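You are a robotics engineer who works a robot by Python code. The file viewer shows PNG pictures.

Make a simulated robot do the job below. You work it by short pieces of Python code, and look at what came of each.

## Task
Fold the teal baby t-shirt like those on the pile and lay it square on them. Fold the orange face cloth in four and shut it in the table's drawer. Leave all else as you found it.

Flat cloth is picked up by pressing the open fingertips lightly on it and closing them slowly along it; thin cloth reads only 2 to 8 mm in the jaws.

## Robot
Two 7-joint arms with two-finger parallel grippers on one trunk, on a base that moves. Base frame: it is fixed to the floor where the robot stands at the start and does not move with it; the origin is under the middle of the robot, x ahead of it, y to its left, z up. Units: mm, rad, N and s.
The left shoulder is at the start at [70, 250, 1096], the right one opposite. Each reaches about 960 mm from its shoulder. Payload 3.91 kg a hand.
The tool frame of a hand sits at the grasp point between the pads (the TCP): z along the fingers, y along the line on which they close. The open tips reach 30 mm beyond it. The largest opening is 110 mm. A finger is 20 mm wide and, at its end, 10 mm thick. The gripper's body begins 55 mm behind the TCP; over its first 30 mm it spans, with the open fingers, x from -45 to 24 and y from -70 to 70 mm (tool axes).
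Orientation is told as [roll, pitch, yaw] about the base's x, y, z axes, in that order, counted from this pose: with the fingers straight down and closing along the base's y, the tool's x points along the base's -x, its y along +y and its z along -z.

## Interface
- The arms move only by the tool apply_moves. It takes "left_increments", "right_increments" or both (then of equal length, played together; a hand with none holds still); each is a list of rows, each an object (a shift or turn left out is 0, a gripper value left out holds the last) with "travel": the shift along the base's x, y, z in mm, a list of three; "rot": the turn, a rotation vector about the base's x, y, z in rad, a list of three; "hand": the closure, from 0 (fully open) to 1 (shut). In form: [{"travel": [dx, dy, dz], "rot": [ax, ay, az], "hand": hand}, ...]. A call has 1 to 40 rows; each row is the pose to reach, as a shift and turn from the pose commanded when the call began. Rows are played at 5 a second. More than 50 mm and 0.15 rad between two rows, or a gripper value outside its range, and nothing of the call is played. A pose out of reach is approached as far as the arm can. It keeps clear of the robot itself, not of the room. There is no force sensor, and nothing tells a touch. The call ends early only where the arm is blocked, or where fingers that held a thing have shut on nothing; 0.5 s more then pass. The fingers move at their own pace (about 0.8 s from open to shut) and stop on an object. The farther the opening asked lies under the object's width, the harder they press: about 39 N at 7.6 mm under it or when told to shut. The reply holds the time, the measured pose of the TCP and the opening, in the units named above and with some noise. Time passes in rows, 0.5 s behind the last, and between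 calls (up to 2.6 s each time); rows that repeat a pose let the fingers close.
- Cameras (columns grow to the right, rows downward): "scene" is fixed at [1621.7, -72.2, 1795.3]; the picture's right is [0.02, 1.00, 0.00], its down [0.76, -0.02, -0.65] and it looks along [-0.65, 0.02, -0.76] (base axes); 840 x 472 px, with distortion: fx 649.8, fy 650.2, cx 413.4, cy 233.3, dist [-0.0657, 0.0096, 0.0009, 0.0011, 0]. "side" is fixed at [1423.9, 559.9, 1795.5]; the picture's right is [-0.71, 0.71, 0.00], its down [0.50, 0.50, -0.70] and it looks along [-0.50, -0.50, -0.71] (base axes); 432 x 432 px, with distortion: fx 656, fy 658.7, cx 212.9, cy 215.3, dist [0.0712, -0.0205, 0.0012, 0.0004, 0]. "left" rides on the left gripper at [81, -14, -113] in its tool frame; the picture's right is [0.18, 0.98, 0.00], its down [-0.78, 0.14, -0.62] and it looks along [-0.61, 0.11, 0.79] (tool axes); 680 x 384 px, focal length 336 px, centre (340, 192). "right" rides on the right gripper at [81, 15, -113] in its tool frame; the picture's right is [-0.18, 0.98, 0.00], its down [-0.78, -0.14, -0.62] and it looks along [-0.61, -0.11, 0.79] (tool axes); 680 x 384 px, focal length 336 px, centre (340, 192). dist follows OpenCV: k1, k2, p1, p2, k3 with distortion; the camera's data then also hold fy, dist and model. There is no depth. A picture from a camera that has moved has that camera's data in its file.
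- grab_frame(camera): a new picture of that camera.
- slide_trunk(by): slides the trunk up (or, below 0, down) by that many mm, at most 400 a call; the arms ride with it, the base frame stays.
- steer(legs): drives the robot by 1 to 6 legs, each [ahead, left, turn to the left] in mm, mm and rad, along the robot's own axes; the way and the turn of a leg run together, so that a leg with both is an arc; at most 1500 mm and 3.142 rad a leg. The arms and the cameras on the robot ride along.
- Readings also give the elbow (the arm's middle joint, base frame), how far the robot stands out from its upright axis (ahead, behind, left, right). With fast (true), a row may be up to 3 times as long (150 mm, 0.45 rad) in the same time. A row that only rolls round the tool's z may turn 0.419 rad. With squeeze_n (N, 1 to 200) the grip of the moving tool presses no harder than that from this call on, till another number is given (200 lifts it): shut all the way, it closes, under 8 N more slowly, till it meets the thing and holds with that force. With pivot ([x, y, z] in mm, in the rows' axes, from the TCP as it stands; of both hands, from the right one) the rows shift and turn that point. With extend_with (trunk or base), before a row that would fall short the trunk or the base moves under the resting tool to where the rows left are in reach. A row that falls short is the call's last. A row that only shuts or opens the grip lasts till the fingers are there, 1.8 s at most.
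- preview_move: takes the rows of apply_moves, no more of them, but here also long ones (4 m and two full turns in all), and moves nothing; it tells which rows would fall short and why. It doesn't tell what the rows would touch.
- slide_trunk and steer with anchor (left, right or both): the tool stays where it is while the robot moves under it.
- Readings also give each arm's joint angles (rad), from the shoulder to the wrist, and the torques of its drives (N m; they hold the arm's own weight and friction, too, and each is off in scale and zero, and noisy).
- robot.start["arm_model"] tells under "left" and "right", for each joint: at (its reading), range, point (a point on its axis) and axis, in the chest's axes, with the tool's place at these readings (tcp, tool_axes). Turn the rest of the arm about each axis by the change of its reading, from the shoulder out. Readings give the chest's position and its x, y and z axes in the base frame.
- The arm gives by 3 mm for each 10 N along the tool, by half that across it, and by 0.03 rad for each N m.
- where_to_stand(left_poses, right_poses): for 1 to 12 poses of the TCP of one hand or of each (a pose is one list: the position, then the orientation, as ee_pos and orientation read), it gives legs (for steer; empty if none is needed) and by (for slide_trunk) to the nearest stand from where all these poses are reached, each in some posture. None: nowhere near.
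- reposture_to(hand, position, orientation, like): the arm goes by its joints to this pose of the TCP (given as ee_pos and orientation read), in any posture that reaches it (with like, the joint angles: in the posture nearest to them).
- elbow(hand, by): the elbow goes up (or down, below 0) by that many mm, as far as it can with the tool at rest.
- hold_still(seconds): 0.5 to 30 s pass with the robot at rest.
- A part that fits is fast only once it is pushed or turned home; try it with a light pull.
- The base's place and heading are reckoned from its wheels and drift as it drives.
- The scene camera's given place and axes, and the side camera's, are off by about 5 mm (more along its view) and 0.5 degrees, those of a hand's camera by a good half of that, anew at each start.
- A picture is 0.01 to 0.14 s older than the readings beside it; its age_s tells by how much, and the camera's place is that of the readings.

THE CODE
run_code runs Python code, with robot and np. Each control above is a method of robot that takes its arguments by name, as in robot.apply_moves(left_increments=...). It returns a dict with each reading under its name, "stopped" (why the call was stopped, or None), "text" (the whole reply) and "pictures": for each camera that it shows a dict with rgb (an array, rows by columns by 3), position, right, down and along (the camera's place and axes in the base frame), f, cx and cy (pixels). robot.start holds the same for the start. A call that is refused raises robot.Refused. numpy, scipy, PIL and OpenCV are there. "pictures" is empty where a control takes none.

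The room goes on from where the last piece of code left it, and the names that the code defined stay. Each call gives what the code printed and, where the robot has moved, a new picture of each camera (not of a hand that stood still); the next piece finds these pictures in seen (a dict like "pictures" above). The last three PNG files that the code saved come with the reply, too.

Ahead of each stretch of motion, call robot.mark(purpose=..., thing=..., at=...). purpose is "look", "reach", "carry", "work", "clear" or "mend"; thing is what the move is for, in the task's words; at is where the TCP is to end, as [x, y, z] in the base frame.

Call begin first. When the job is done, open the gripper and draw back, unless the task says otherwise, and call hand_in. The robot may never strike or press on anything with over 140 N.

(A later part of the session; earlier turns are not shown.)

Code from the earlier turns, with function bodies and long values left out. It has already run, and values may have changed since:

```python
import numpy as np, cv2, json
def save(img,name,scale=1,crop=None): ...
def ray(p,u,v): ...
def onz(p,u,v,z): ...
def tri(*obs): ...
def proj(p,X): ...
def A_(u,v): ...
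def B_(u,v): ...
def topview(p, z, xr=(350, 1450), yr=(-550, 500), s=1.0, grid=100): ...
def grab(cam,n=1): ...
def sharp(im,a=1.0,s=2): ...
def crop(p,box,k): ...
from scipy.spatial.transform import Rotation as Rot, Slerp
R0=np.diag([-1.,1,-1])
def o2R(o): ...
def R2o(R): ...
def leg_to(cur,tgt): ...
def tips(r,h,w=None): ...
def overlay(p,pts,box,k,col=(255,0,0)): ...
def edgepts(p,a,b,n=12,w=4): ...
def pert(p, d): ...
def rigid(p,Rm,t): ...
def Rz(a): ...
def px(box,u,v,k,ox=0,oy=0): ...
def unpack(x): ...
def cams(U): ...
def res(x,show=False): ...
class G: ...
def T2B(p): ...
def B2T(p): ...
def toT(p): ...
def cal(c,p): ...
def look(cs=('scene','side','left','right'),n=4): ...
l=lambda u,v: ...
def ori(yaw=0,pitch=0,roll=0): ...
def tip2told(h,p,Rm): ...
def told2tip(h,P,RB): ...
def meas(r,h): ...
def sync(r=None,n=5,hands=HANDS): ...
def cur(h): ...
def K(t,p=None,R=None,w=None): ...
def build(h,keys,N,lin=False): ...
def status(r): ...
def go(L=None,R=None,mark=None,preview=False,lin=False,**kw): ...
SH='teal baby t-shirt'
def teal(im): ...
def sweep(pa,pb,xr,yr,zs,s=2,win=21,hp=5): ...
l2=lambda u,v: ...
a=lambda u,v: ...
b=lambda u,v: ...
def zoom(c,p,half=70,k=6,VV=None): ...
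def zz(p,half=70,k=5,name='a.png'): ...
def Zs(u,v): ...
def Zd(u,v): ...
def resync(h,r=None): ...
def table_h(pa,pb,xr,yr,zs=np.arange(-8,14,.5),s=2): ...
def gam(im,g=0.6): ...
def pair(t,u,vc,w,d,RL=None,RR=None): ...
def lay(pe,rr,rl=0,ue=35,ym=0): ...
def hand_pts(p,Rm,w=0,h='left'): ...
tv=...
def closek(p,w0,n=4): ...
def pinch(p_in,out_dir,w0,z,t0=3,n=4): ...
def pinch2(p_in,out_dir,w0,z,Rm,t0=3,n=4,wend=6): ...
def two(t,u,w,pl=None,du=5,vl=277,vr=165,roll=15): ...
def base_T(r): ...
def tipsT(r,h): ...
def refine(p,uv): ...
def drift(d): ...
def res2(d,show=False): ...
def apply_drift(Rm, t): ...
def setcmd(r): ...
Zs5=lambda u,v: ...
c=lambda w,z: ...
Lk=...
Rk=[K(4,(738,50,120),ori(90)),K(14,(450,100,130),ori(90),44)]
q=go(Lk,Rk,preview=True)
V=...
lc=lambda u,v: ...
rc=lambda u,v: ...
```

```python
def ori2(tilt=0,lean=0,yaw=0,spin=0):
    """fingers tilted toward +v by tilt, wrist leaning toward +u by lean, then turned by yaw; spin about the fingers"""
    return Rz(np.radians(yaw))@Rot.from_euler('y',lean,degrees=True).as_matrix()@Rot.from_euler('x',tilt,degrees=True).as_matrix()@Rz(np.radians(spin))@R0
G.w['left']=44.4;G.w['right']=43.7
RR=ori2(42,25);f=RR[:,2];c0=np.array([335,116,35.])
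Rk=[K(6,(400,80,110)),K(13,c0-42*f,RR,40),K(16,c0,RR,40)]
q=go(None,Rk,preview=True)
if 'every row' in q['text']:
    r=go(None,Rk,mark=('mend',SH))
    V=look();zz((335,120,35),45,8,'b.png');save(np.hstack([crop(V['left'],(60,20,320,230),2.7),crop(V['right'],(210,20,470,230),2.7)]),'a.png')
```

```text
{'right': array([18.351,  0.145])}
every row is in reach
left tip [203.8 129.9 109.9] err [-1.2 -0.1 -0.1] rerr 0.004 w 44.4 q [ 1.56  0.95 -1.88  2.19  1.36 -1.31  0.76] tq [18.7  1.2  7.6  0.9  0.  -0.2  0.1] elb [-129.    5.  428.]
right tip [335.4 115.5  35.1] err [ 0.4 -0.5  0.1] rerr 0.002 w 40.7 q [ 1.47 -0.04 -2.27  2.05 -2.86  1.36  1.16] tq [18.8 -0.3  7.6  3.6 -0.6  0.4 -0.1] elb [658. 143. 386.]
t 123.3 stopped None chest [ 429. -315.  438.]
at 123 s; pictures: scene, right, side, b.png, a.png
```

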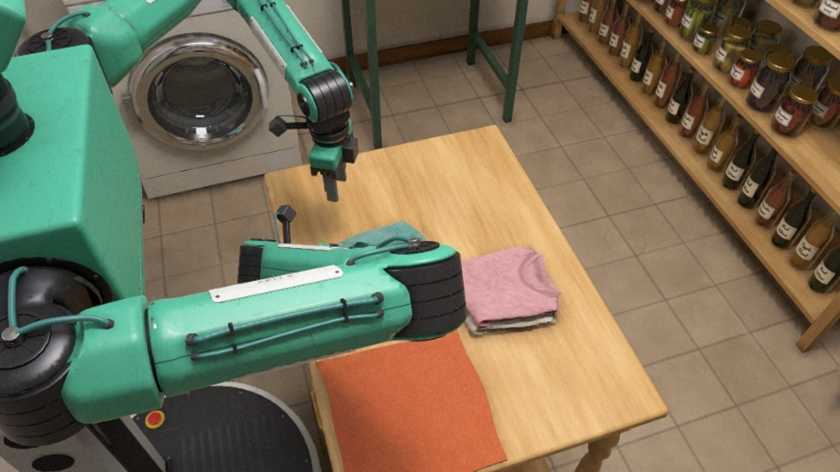

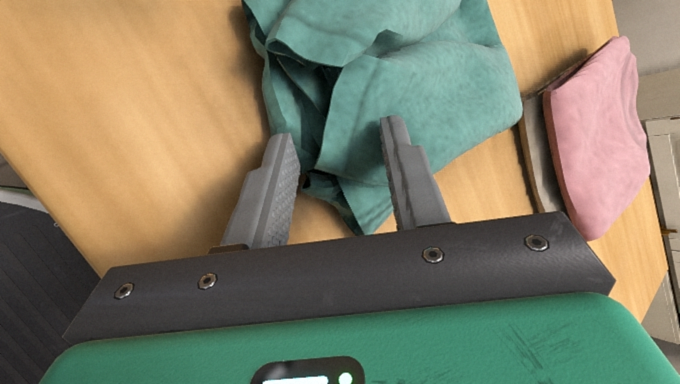

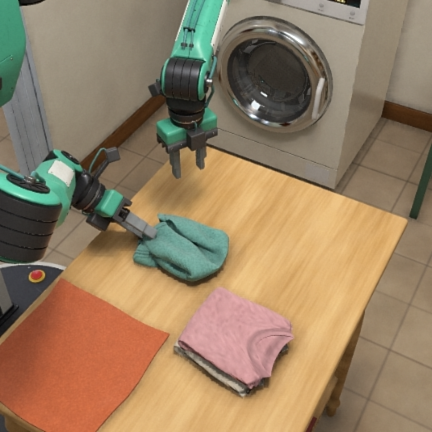

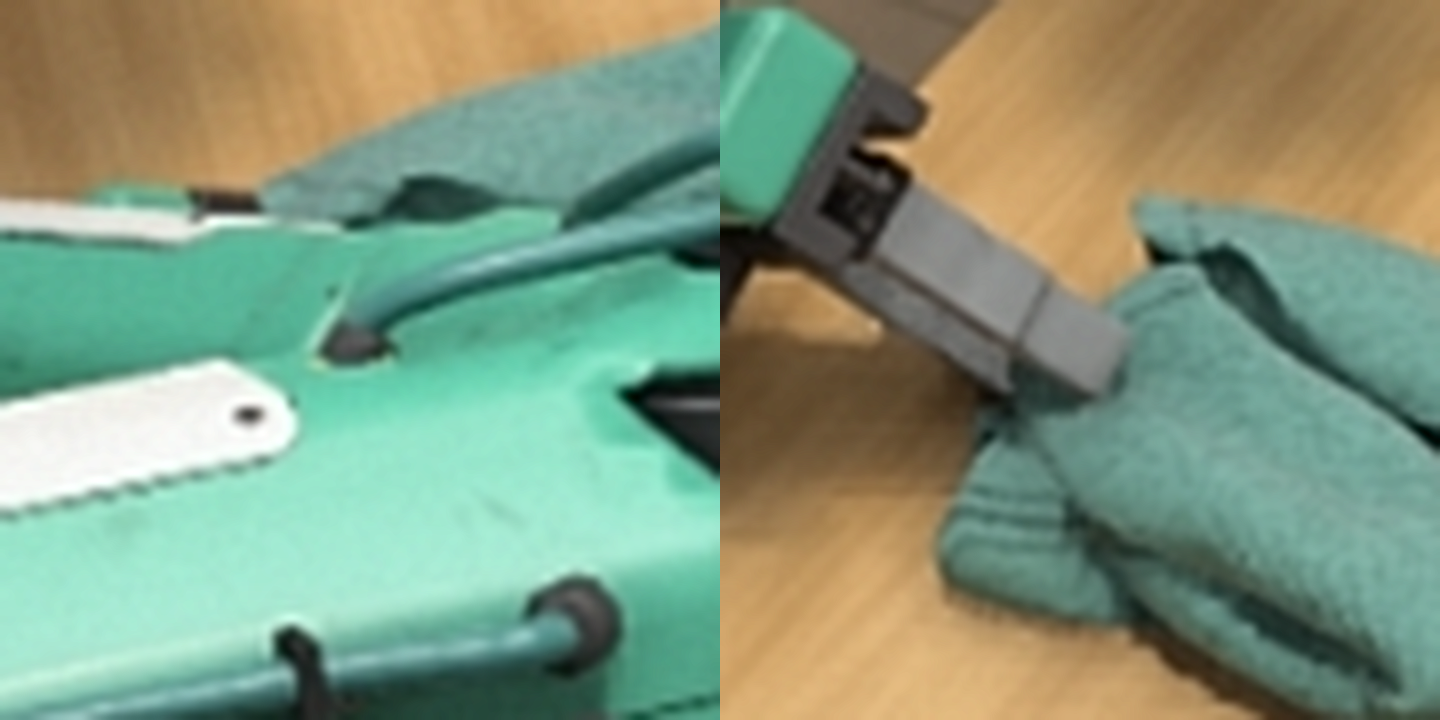

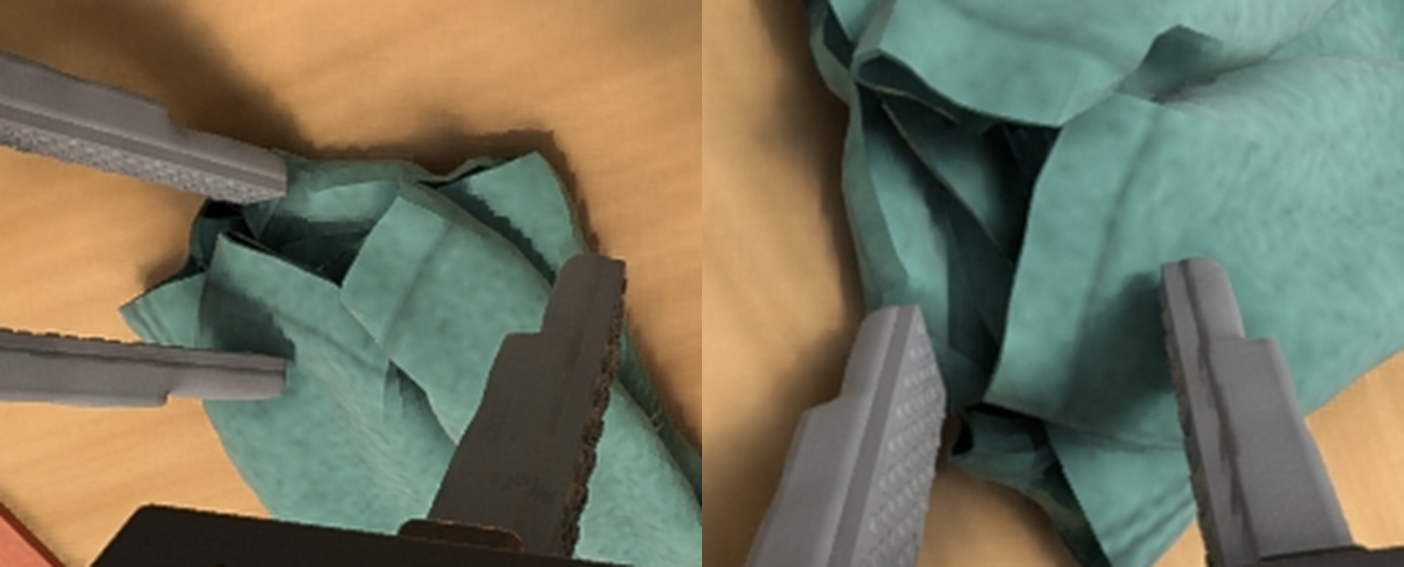

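```python
X,e=tri((V['left'],*px((60,20),222,234,2.7)),(V['right'],*px((210,20),985,402,2.7,702)));print(X,e)
p,Rm=meas(G.r,'right');print('in tool axes from the tips',((X-p)@Rm).round(1))
X2,e=tri((V['left'],*px((60,20),340,288,2.7)),(V['right'],*px((210,20),1060,128,2.7,702)));print(X2,e,((X2-p)@Rm).round(1))
```

```text
[341.5 101.7  25.2] [0.5, 0.5]
in tool axes from the tips [ -9.7 -14.5  -4.5]
[305.1 118.4  54.1] [2.8, 2.8] [35.5  5.1 -1.4]
at 123 s; pictures: none, as the robot has not moved
```

```python
G.w['right']=40.7
c1_=(337,125,30)
r=go(None,[K(2,c1_,w=40.7),K(5,c1_,w=12),K(6,w=0),K(7,c1_)],mark=('mend',SH))
if r['right_width']>1.5:
    Rk=[K(2,(348,120,45)),K(7,(382,120,52),ori2(42,12,25))]
    Lk=[K(7,(215,95,105),ori2(20,-10,15),40)]
    q=go(Lk,Rk,preview=True)
    if 'every row' in q['text']: r=go(Lk,Rk,mark=('mend',SH,'right'))
V=look();zz((320,150,35),50,7,'b.png');save(np.vstack([crop(V['left'],(60,0,560,240),2.4),crop(V['right'],(120,0,620,240),2.4)]),'a.png')
```

```text
left tip [203.7 129.9 109.9] err [-1.3 -0.1 -0.1] rerr 0.004 w 44.4 q [ 1.56  0.95 -1.88  2.19  1.36 -1.31  0.76] tq [17.5  0.6  7.2  0.5  0.  -0.1  0.2] elb [-129.    5.  428.]
right tip [336.5 124.6  29.9] err [-0.5 -0.4 -0.1] rerr 0.005 w 4.1 q [ 1.49 -0.04 -2.29  2.03 -2.86  1.32  1.19] tq [18.8 -0.7  7.4  3.2 -0.6  0.4 -0. ] elb [656. 143. 393.]
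t 130.5 stopped None chest [ 429. -316.  438.]
{'left': array([9.378, 0.121]), 'right': array([11.429,  0.07 ])}
right hand would fall short: row 5, 6, 7 (row 5: joint 3, 5 at its end (1 is at the shoulder); short by 11.0 mm and 0.07 rad; another posture of the arm reaches the last pose; with extend_with the robot looks for a place from which the rows are in reach)
at 131 s; pictures: scene, right, side, b.png, a.png
```

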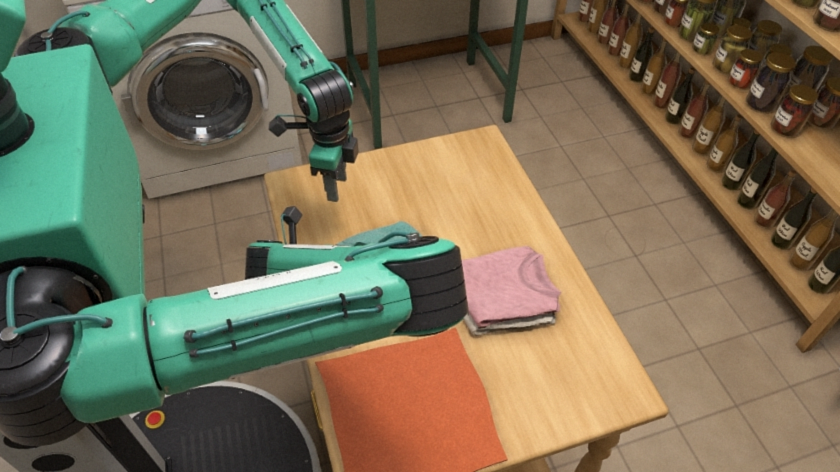

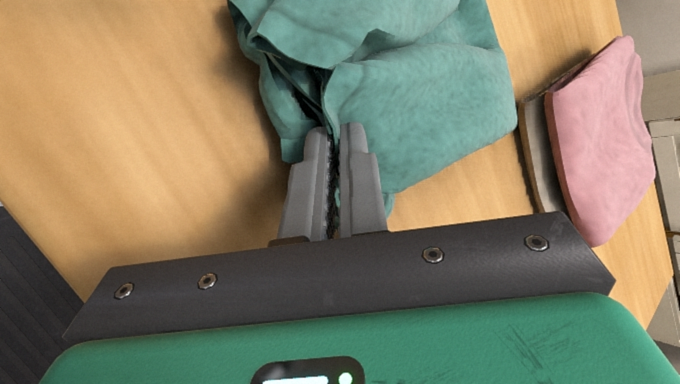

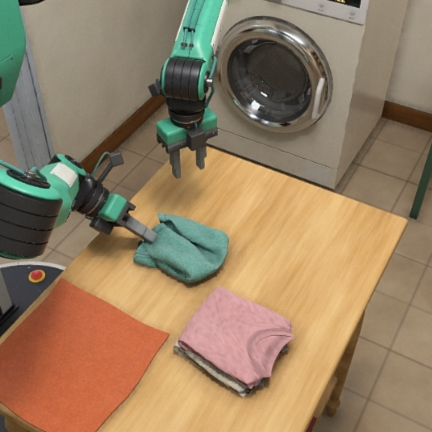

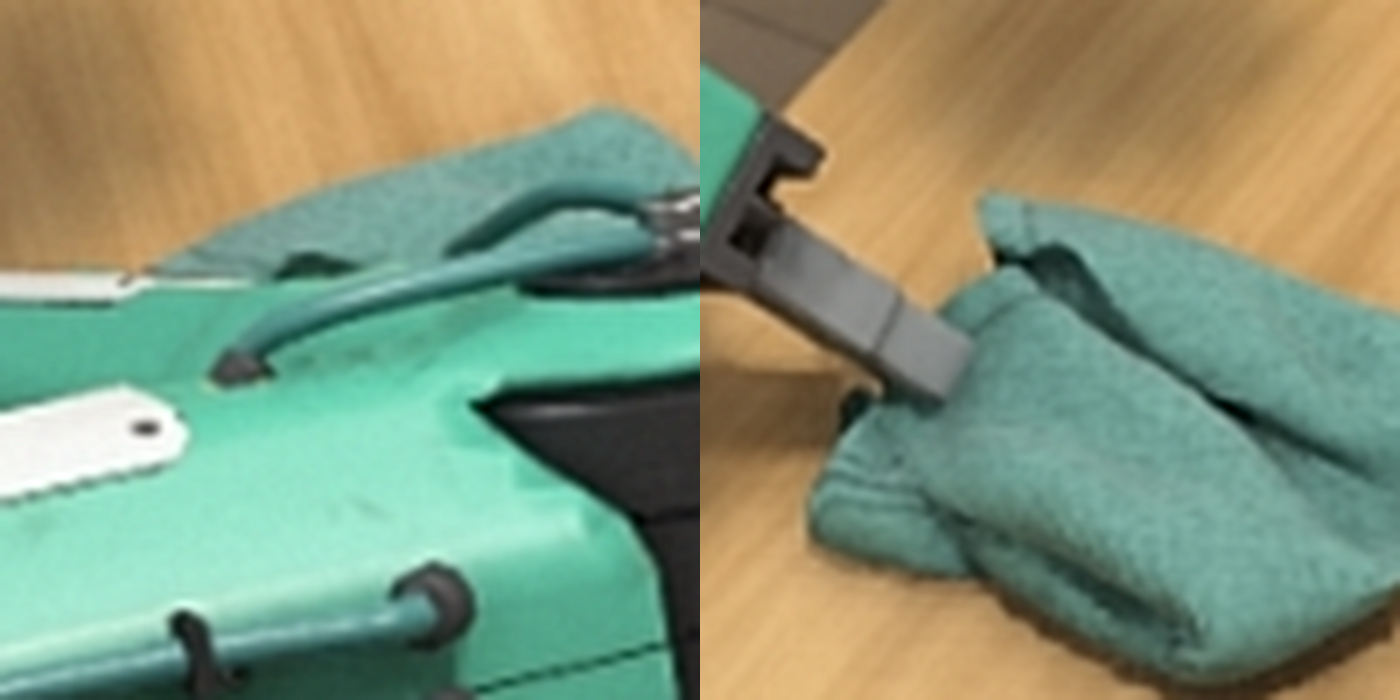

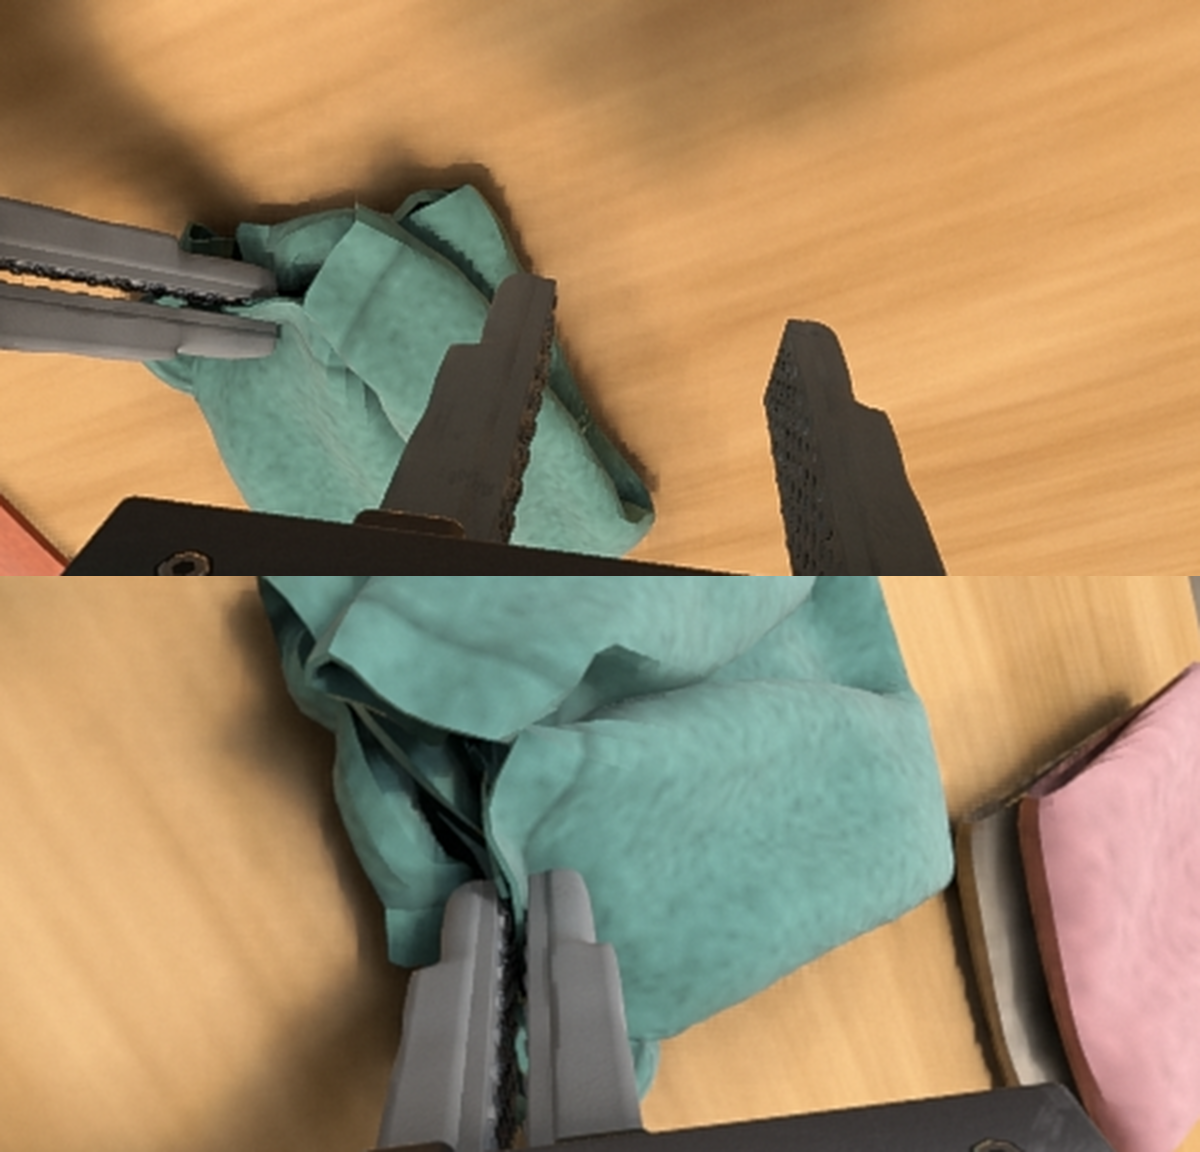

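```python
Rk=[K(2,(348,122,45)),K(7,(380,124,55),ori2(20,25,15))]
Lk=[K(7,(225,85,90),ori2(25,-15,10),40)]
q=go(Lk,Rk,preview=True)
if 'every row' in q['text']:
    r=go(Lk,Rk,mark=('mend',SH,'right'))
    V=look();zz((320,150,35),50,7,'b.png');save(np.vstack([crop(V['left'],(60,0,560,240),2.4),crop(V['right'],(120,0,620,240),2.4)]),'a.png')
```

```text
{'left': array([13.06 ,  0.136]), 'right': array([12.195,  0.078])}
every row is in reach
left tip [223.4  84.7  90.3] err [-1.6 -0.3  0.3] rerr 0.004 w 41.4 q [ 1.46  1.07 -2.1   2.52  0.48 -1.14  0.42] tq [13.6  1.5  5.6  2.8 -0.3  0.1  0.2] elb [-158.  -37.  404.]
right tip [379.5 123.6  55.1] err [-0.5 -0.4  0.1] rerr 0.003 w 3.9 q [ 1.59  0.31 -2.17  2.08 -2.44  0.69  0.46] tq [20.8  0.4  8.8  2.5 -0.2 -0.2 -0.1] elb [793. 131. 435.]
t 132.4 stopped None chest [ 429. -316.  438.]
at 133 s; pictures: scene, right, left, side, b.png, a.png
```

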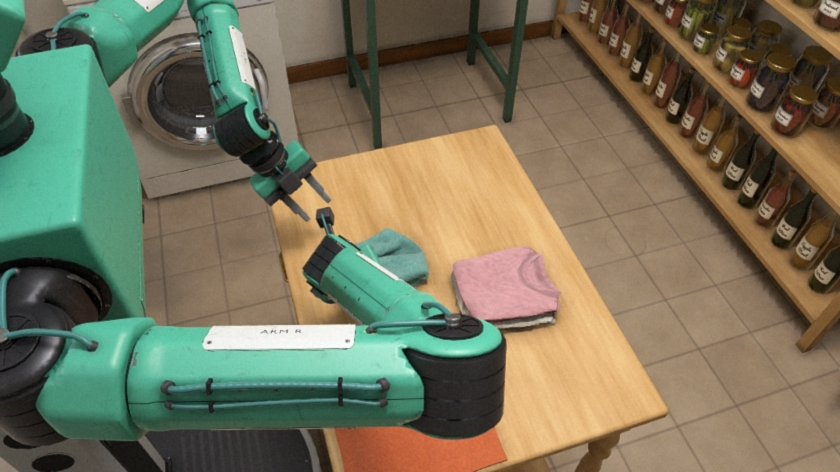

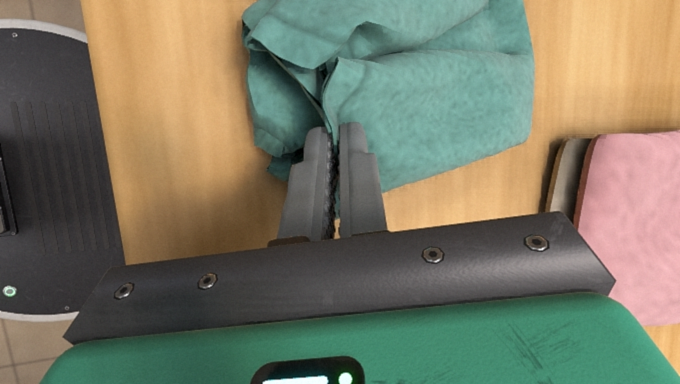

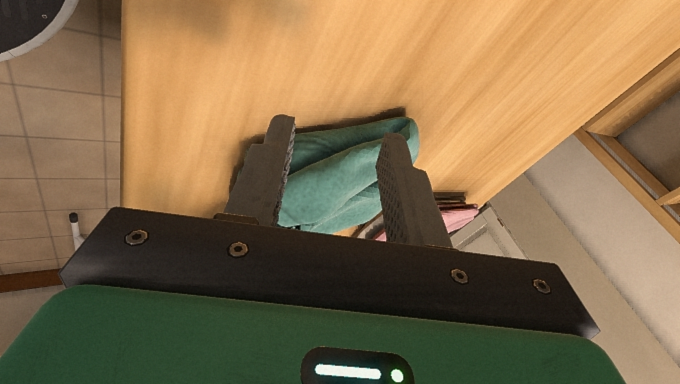

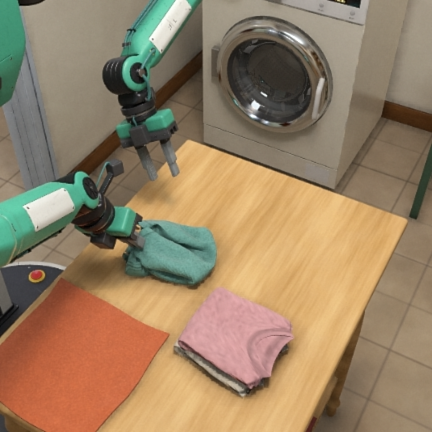

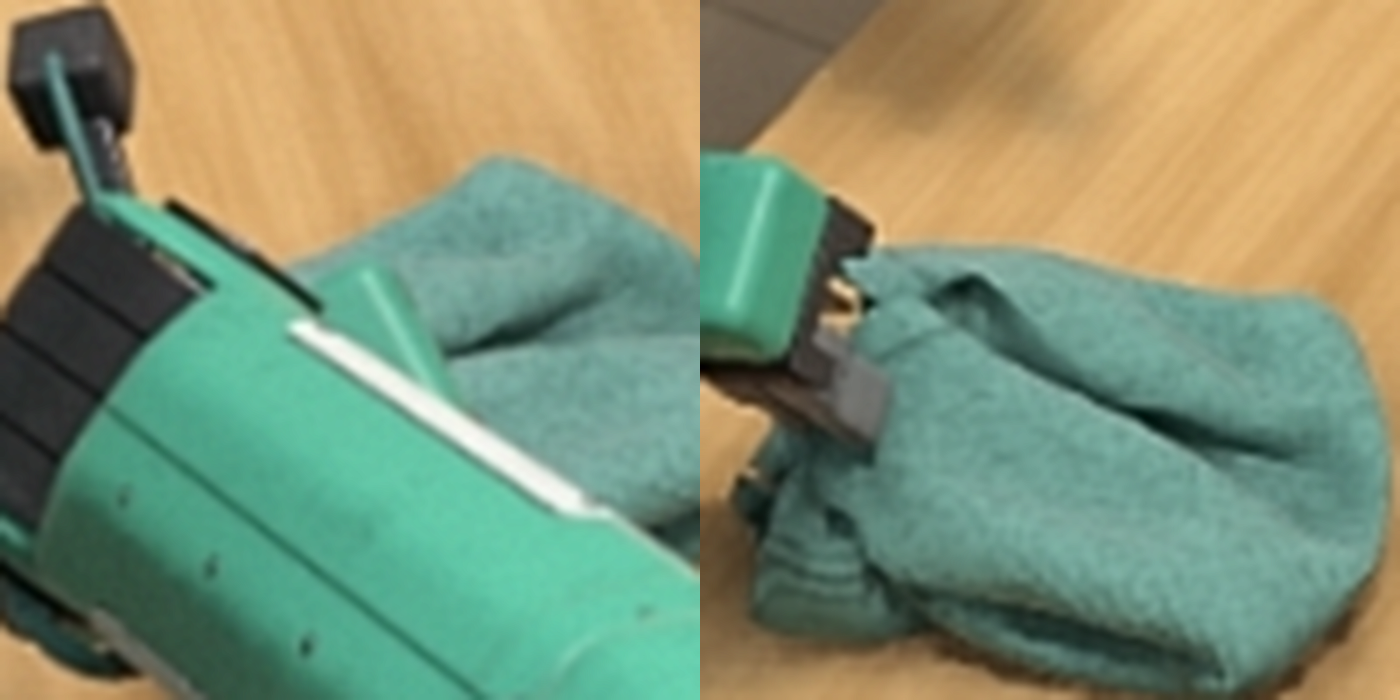

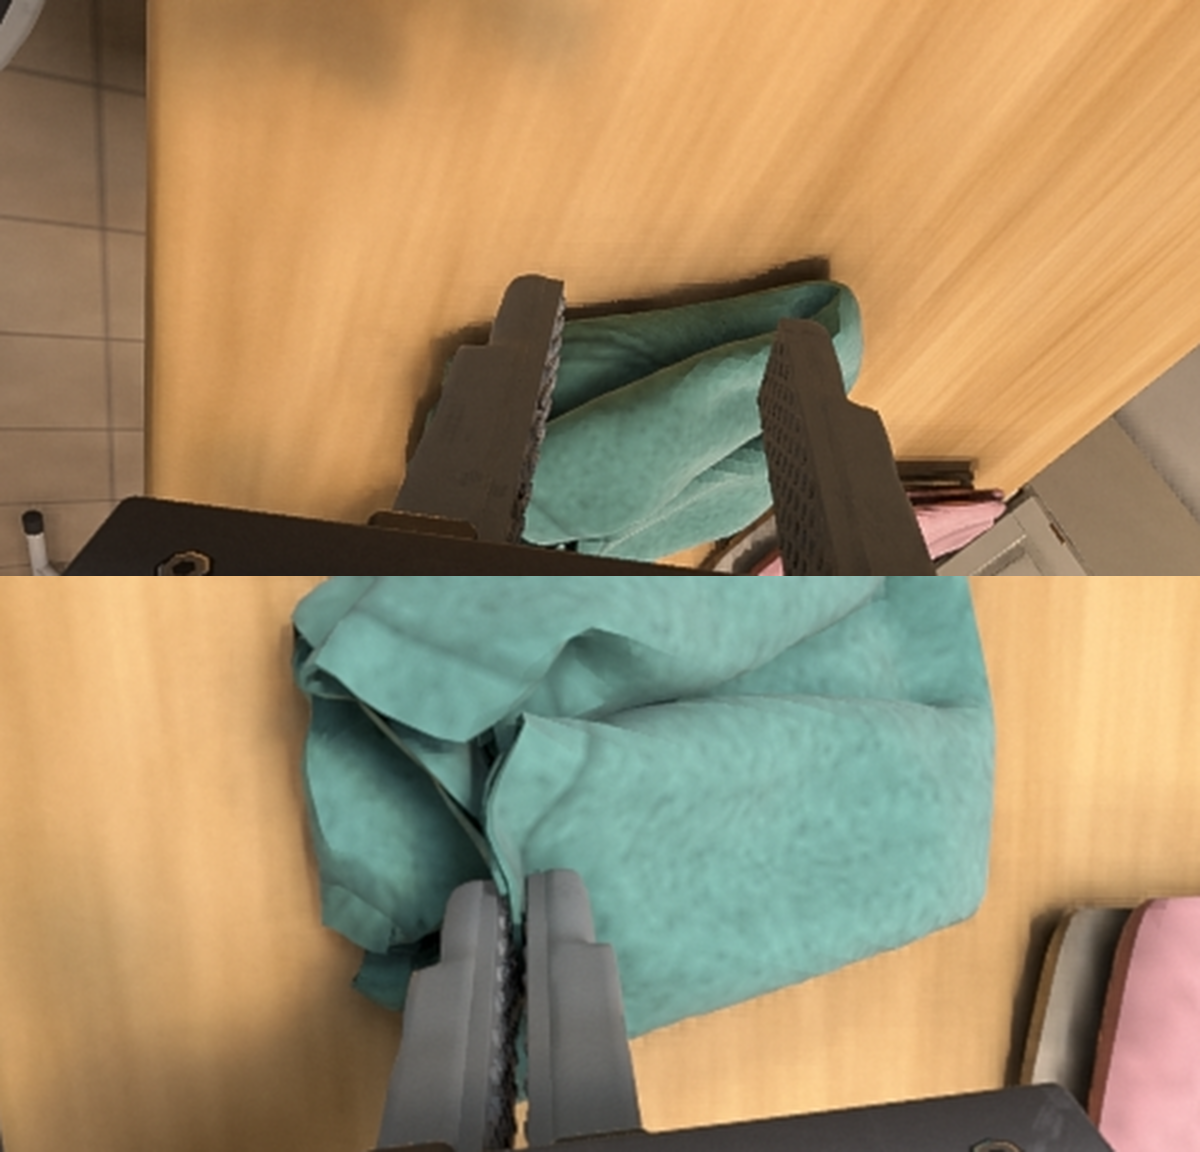

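```python
rc=lambda u,v:(V['right'],*px((120,0),u,v,2.4,0,576));lc=lambda u,v:(V['left'],*px((60,0),u,v,2.4))
print('corner',tri(rc(316,662),Zd(845,262)),'ridge',tri(rc(470,740),Zd(905,300)),'pleat',tri(rc(590,630),Zd(972,276)))
ims=[topview(V[c],38,(250,450),(50,290),2.6,50) for c in('left','right','side')]
save(np.hstack(ims),'a.png');save(gam(sharp(crop(V['right'],(225,0,425,190),6),.8,5),.8),'b.png')
```

```text
corner (array([332. ,  87.9,  53.1]), [0.7, 0.7]) ridge (array([345.5, 115.3,  62. ]), [2.0, 2.0]) pleat (array([332.7, 133.6,  72.1]), [1.4, 1.4])
at 133 s; pictures: a.png, b.png
```

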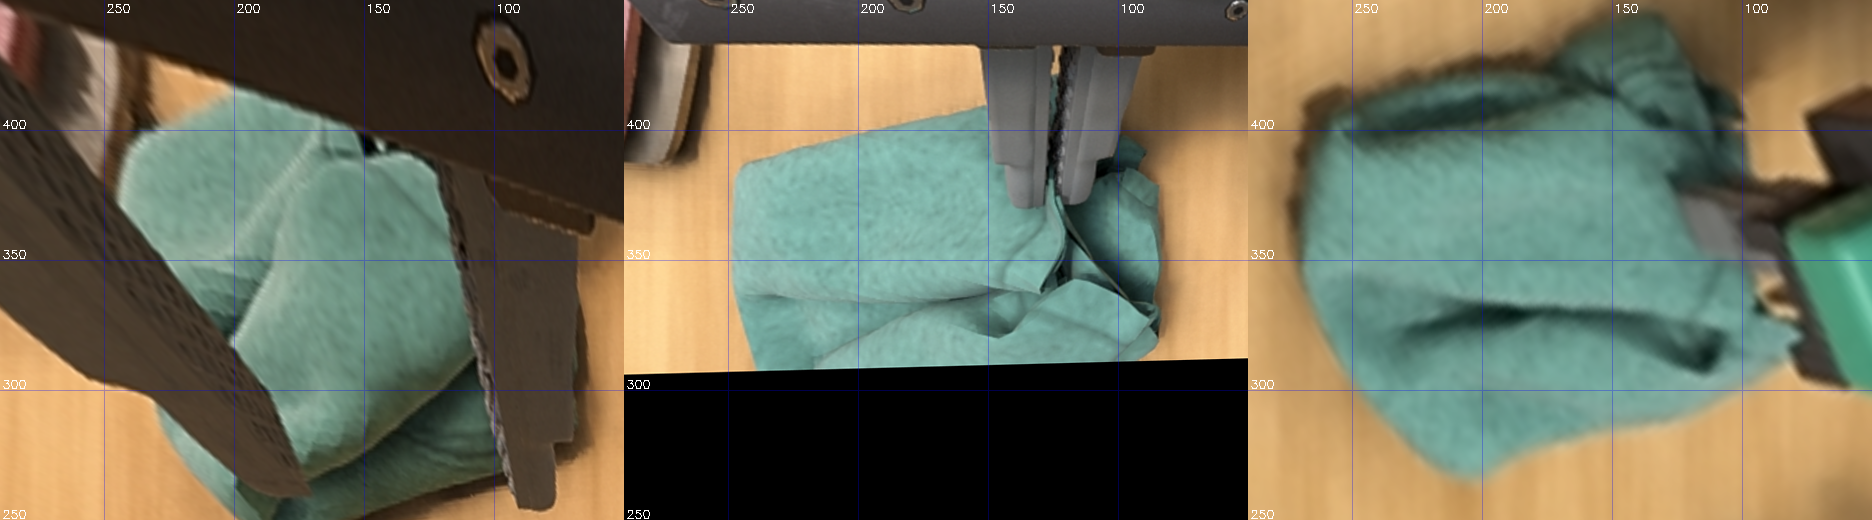

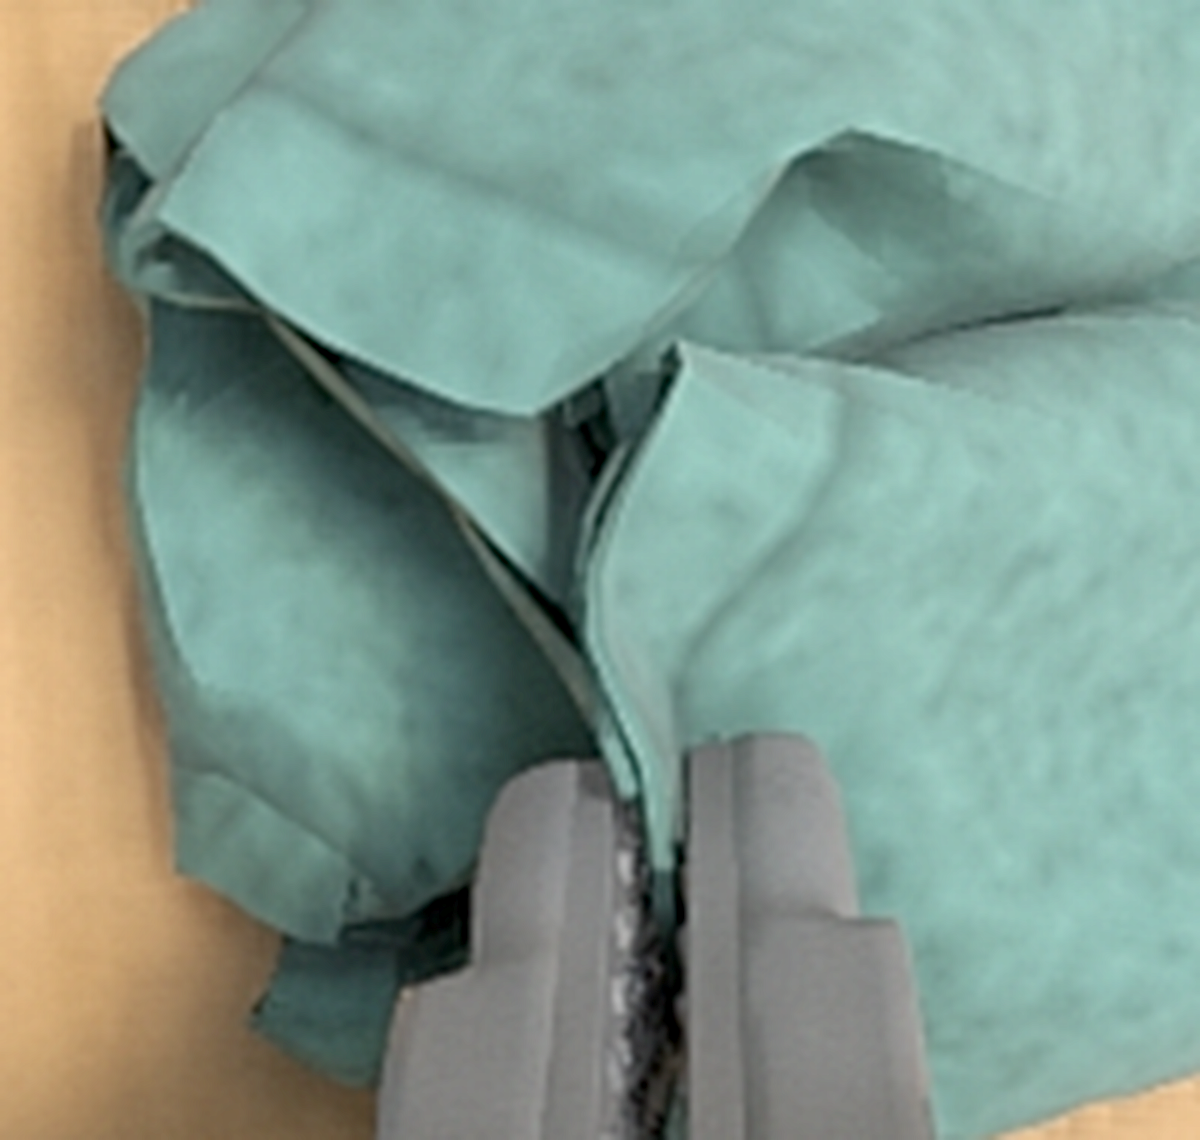

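```python
from scipy.spatial import cKDTree
def box(x,y,z,s=8):
    g=[np.linspace(a,b,max(2,int((b-a)/s)+1)) for a,b in(x,y,z)];return np.stack(np.meshgrid(*g),-1).reshape(-1,3)
def cloud(p,Rm,w,h):
    yc=-14 if h=='left' else 15
    P=[box((-10,10),(w/2,w/2+11),(0,30),5),box((-10,10),(-w/2-11,-w/2),(0,30),5),box((-11,11),(w/2,w/2+16),(-55,0)),box((-11,11),(-w/2-16,-w/2),(-55,0)),
       box((-24,24),(-72,72),(-120,-55)),box((-47,-24),(-18,18),(-100,-55)),box((-42,42),(-42,42),(-190,-120),12),box((-55,55),(-55,55),(-245,-150),14),box((68,102),(yc-16,yc+16),(-140,-105)),box((40,90),(yc-8,yc+8),(-150,-120))]
    return np.asarray(p)+(np.vstack(P)-[0,0,30])@Rm.T
def gap(pl,Rl,wl,pr,Rr,wr): return round(cKDTree(cloud(pl,Rl,wl,'left')).query(cloud(pr,Rr,wr,'right'))[0].min(),1)
RL=ori2(35,-28,0);cl=np.array([328,110,50.])
for ln in(25,32,38): print(ln,gap(cl,RL,41,(380,124,55),ori2(18,ln,10),4))
print('corner in left tool axes',((np.array([332,88,51])-cl)@RL).round(1))
Lk=[K(6,cl-45*RL[:,2],RL),K(9,cl,RL)];Rk=[K(5,(380,124,55),ori2(18,38,10))]
q=go(Lk,Rk,preview=True)
```

```text
25 35.5
32 36.1
38 36.7
corner in left tool axes [ -4.  -18.6 -11.8]
{'left': array([20.656,  0.05 ]), 'right': array([1.142, 0.048])}
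every row is in reach
at 135 s; pictures: scene, side
```

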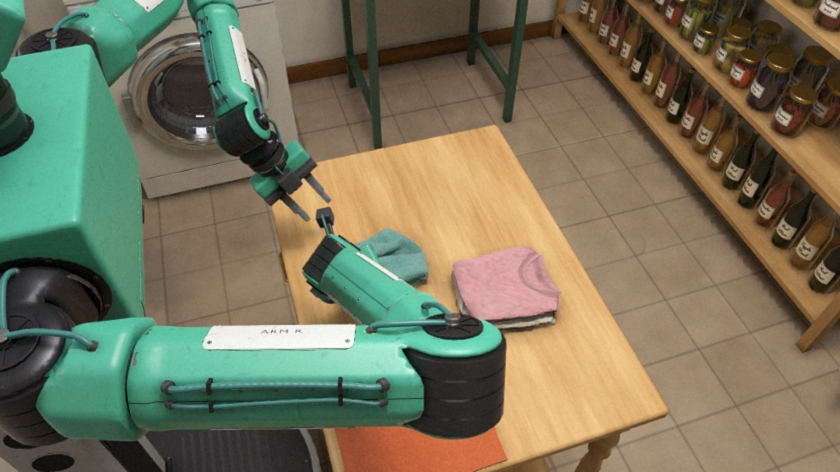

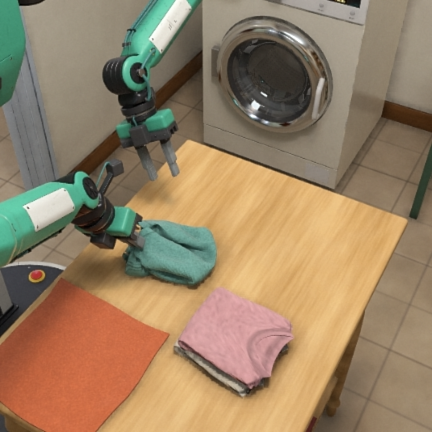

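```python
G.w['left']=41.4
cl=np.array([328,110,50.])-5*RL[:,1]+2*RL[:,2]
r=go([K(6,cl-45*RL[:,2],RL,46),K(9,cl,RL,46)],None,mark=('mend',SH))
V=look();save(np.hstack([crop(V['left'],(200,20,480,240),2.6),crop(V['right'],(170,0,450,220),2.6)]),'a.png')
```

```text
left tip [329.1 107.1  46.4] err [-1.   0.1  0.4] rerr 0.006 w 44.4 q [ 1.19  0.84 -2.04  2.36  0.03 -1.06  0.64] tq [16.3  3.   5.6  5.1 -0.4  0.2  0.2] elb [-100.   15.  326.]
right tip [380.2 123.6  55.1] err [ 0.2 -0.4  0.1] rerr 0.005 w 3.9 q [ 1.59  0.31 -2.17  2.08 -2.45  0.7   0.46] tq [20.2  0.4  8.2  2.7 -0.4 -0.2 -0. ] elb [794. 131. 435.]
t 137.7 stopped None chest [ 430. -316.  438.]
at 138 s; pictures: scene, left, side, a.png
```

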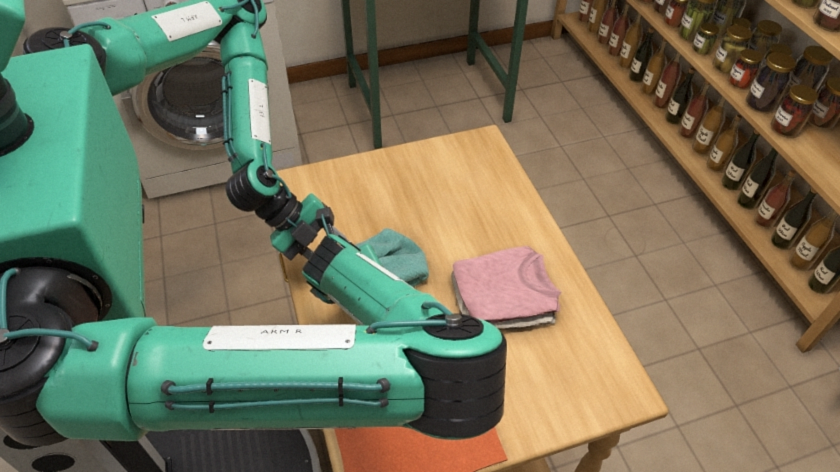

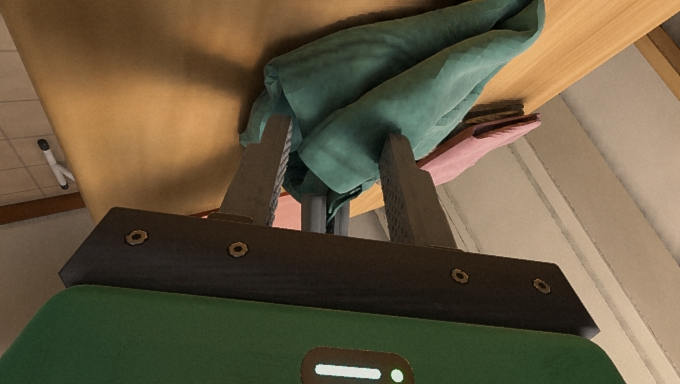

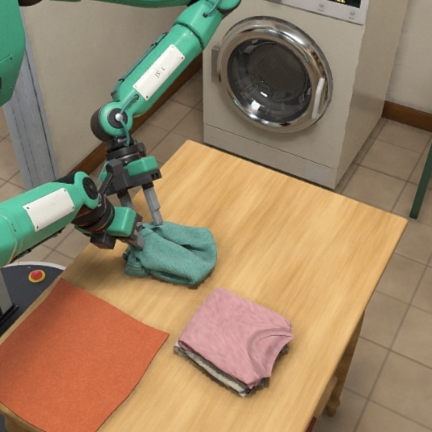

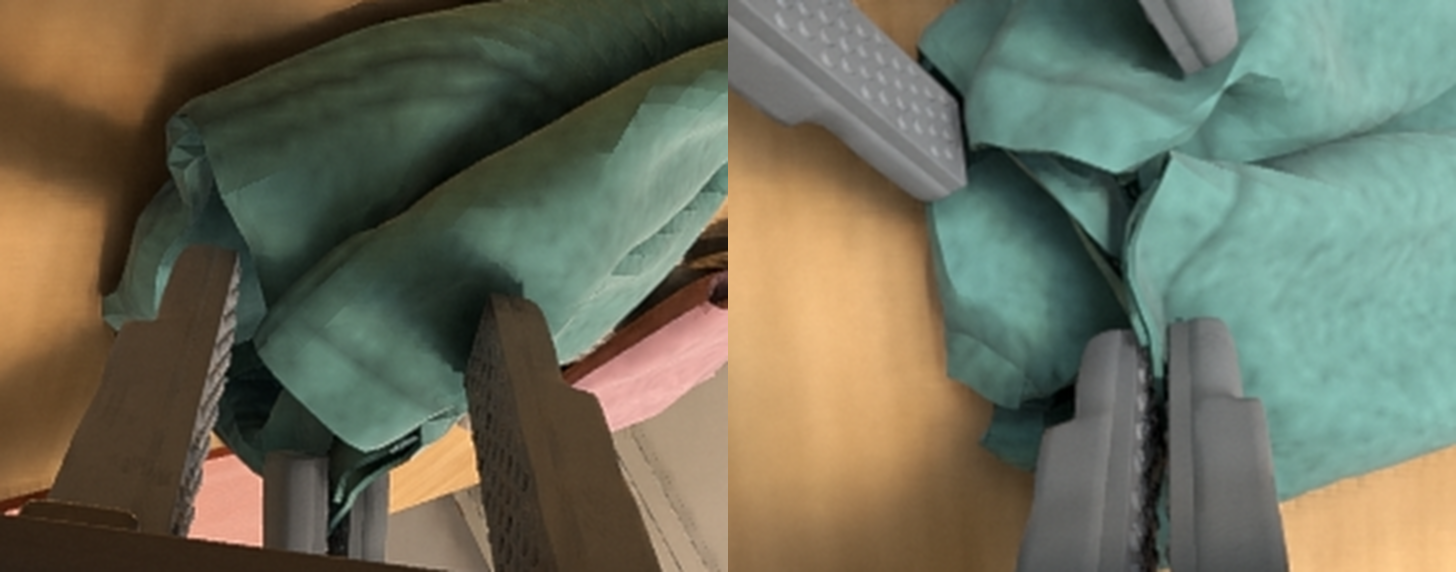

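```python
X,e=tri((V['left'],*px((200,20),257,343,2.6)),(V['right'],*px((170,0),972,148,2.6,728)));p,Rm=meas(G.r,'left');print(X,e,((X-p)@Rm).round(1))
X,e=tri((V['left'],*px((200,20),360,449,2.6)),(V['right'],*px((170,0),1135,172,2.6,728)));print(X,e,((X-p)@Rm).round(1))
```

```text
[338.7  92.   43. ] [1.0, 1.0] [ -6.8 -16.7  -2.6]
[349.6 114.2  65.8] [4.3, 4.3] [-27.2  10.   -2.2]
at 138 s; pictures: none, as the robot has not moved
```

```python
G.w['left']=44.4
RL2=ori2(54,-28,0);cn=np.array([338.7,92,43.]);cl2=cn+15*RL2[:,2]+12*RL2[:,1]+3*RL2[:,0]
print(cl2,gap(cl2,RL2,44,*cur('right'),4),cloud(cl2,RL2,44,'left')[:,2].min())
ce=cl2-3*RL2[:,1]
Lk=[K(4,cl2,RL2,44.4),K(8,ce,w=12),K(9,w=0),K(10,ce)]
q=go(Lk,None,preview=True)
if 'every row' in q['text']:
    r=go(Lk,None,mark=('mend',SH))
    V=look();save(np.hstack([crop(V['left'],(200,20,480,240),2.6),crop(V['right'],(170,0,450,220),2.6)]),'a.png')
```

```text
[335.6327 111.1887  42.3787] 32.9 14.111404316267372
{'left': array([3.922, 0.083])}
every row is in reach
left tip [336.  109.7  40.7] err [-0.8  0.3  0.4] rerr 0.004 w 6.7 q [ 0.98  0.73 -2.03  2.31 -0.41 -1.39  0.75] tq [14.3  3.   5.6  5.  -0.6 -0.2  0.1] elb [-68.   9. 258.]
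right tip [380.3 123.6  55.1] err [ 0.3 -0.4  0.1] rerr 0.006 w 3.9 q [ 1.59  0.31 -2.17  2.08 -2.44  0.7   0.46] tq [20.5 -0.   8.2  2.6 -0.3 -0.2 -0. ] elb [794. 131. 435.]
t 148.5 stopped None chest [ 430. -316.  438.]
at 149 s; pictures: scene, left, side, a.png
```

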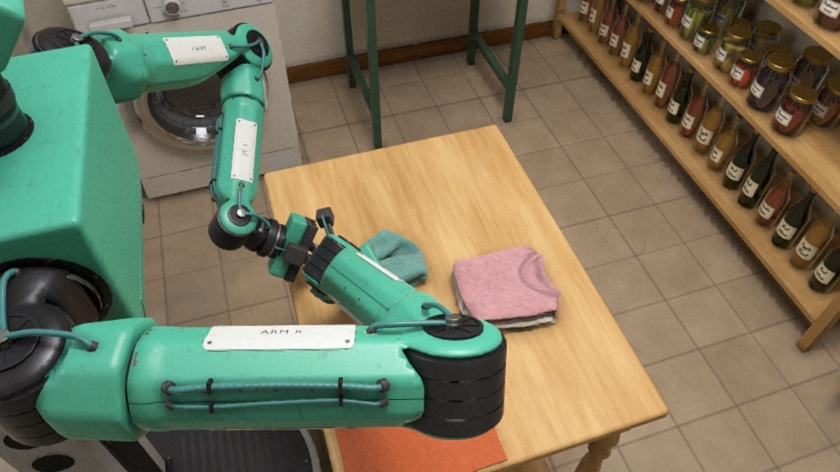

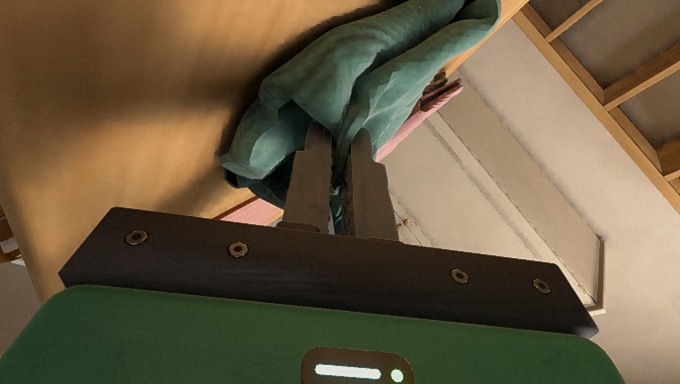

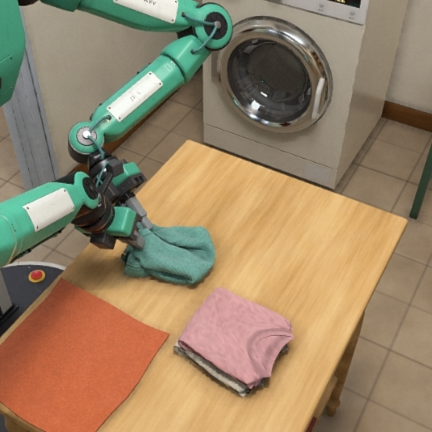

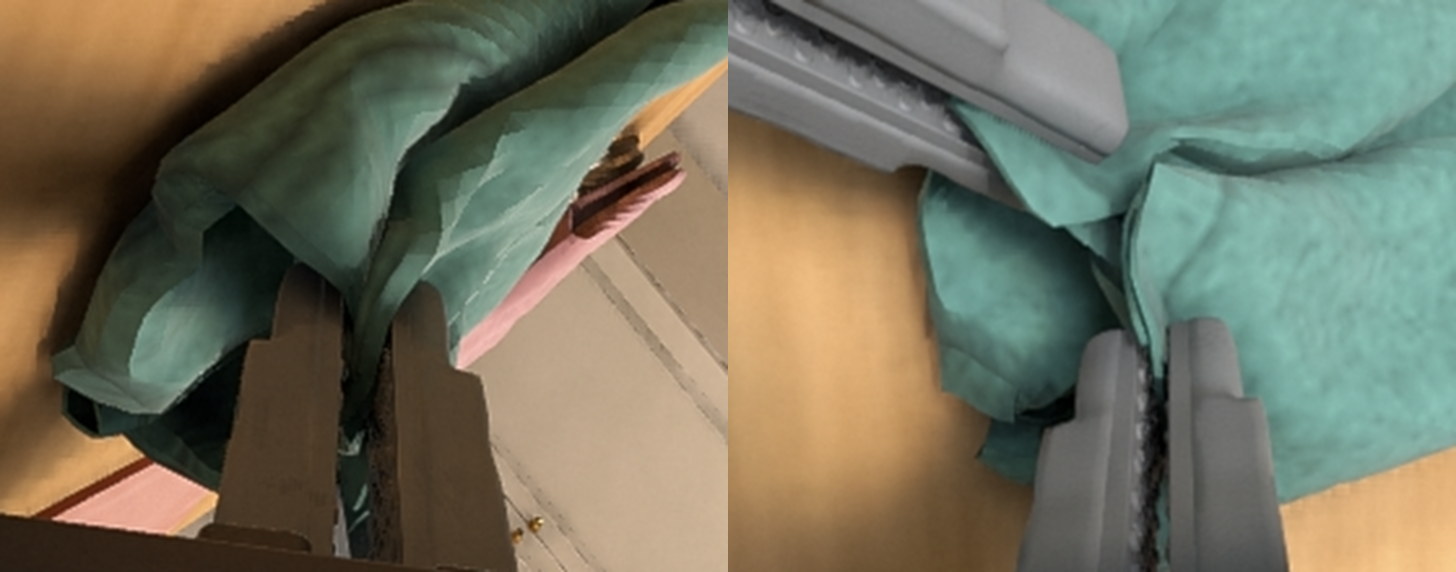

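```python
f=RL2[:,2]
Lk=[K(1,ce,RL2,36),K(4,ce-42*f+[0,0,8],RL2,44),K(7,ce-45*f+[-5,5,32],RL2,44)]
Rk=[K(3,(380,124,55)),K(7,(380,134,88))]
q=go(Lk,Rk,preview=True)
if 'every row' in q['text']:
    r=go(Lk,Rk,mark=('mend',SH))
    V=look();save(np.hstack([crop(V['left'],(200,0,500,240),2.6),crop(V['right'],(170,0,470,240),2.6)]),'a.png');zz((340,150,50),50,7,'b.png')
```

```text
{'left': array([21.076,  0.   ]), 'right': array([11.853,  0.   ])}
every row is in reach
left tip [318.5  78.2  96.5] err [-0.9  0.1  0.9] rerr 0.003 w 44.6 q [ 1.01  0.8  -2.04  2.5  -0.4  -1.49  0.69] tq [12.8  2.5  4.4  5.3 -0.6 -0.1  0.2] elb [-89.  -1. 276.]
right tip [380.2 134.   88.2] err [ 0.2 -0.   0.2] rerr 0.005 w 3.9 q [ 1.67  0.32 -2.15  2.1  -2.34  0.68  0.42] tq [20.2  0.   8.7  1.7 -0.2 -0.3 -0.1] elb [796. 130. 467.]
t 151.7 stopped None chest [ 430. -316.  438.]
at 152 s; pictures: scene, right, left, side, a.png, b.png
```

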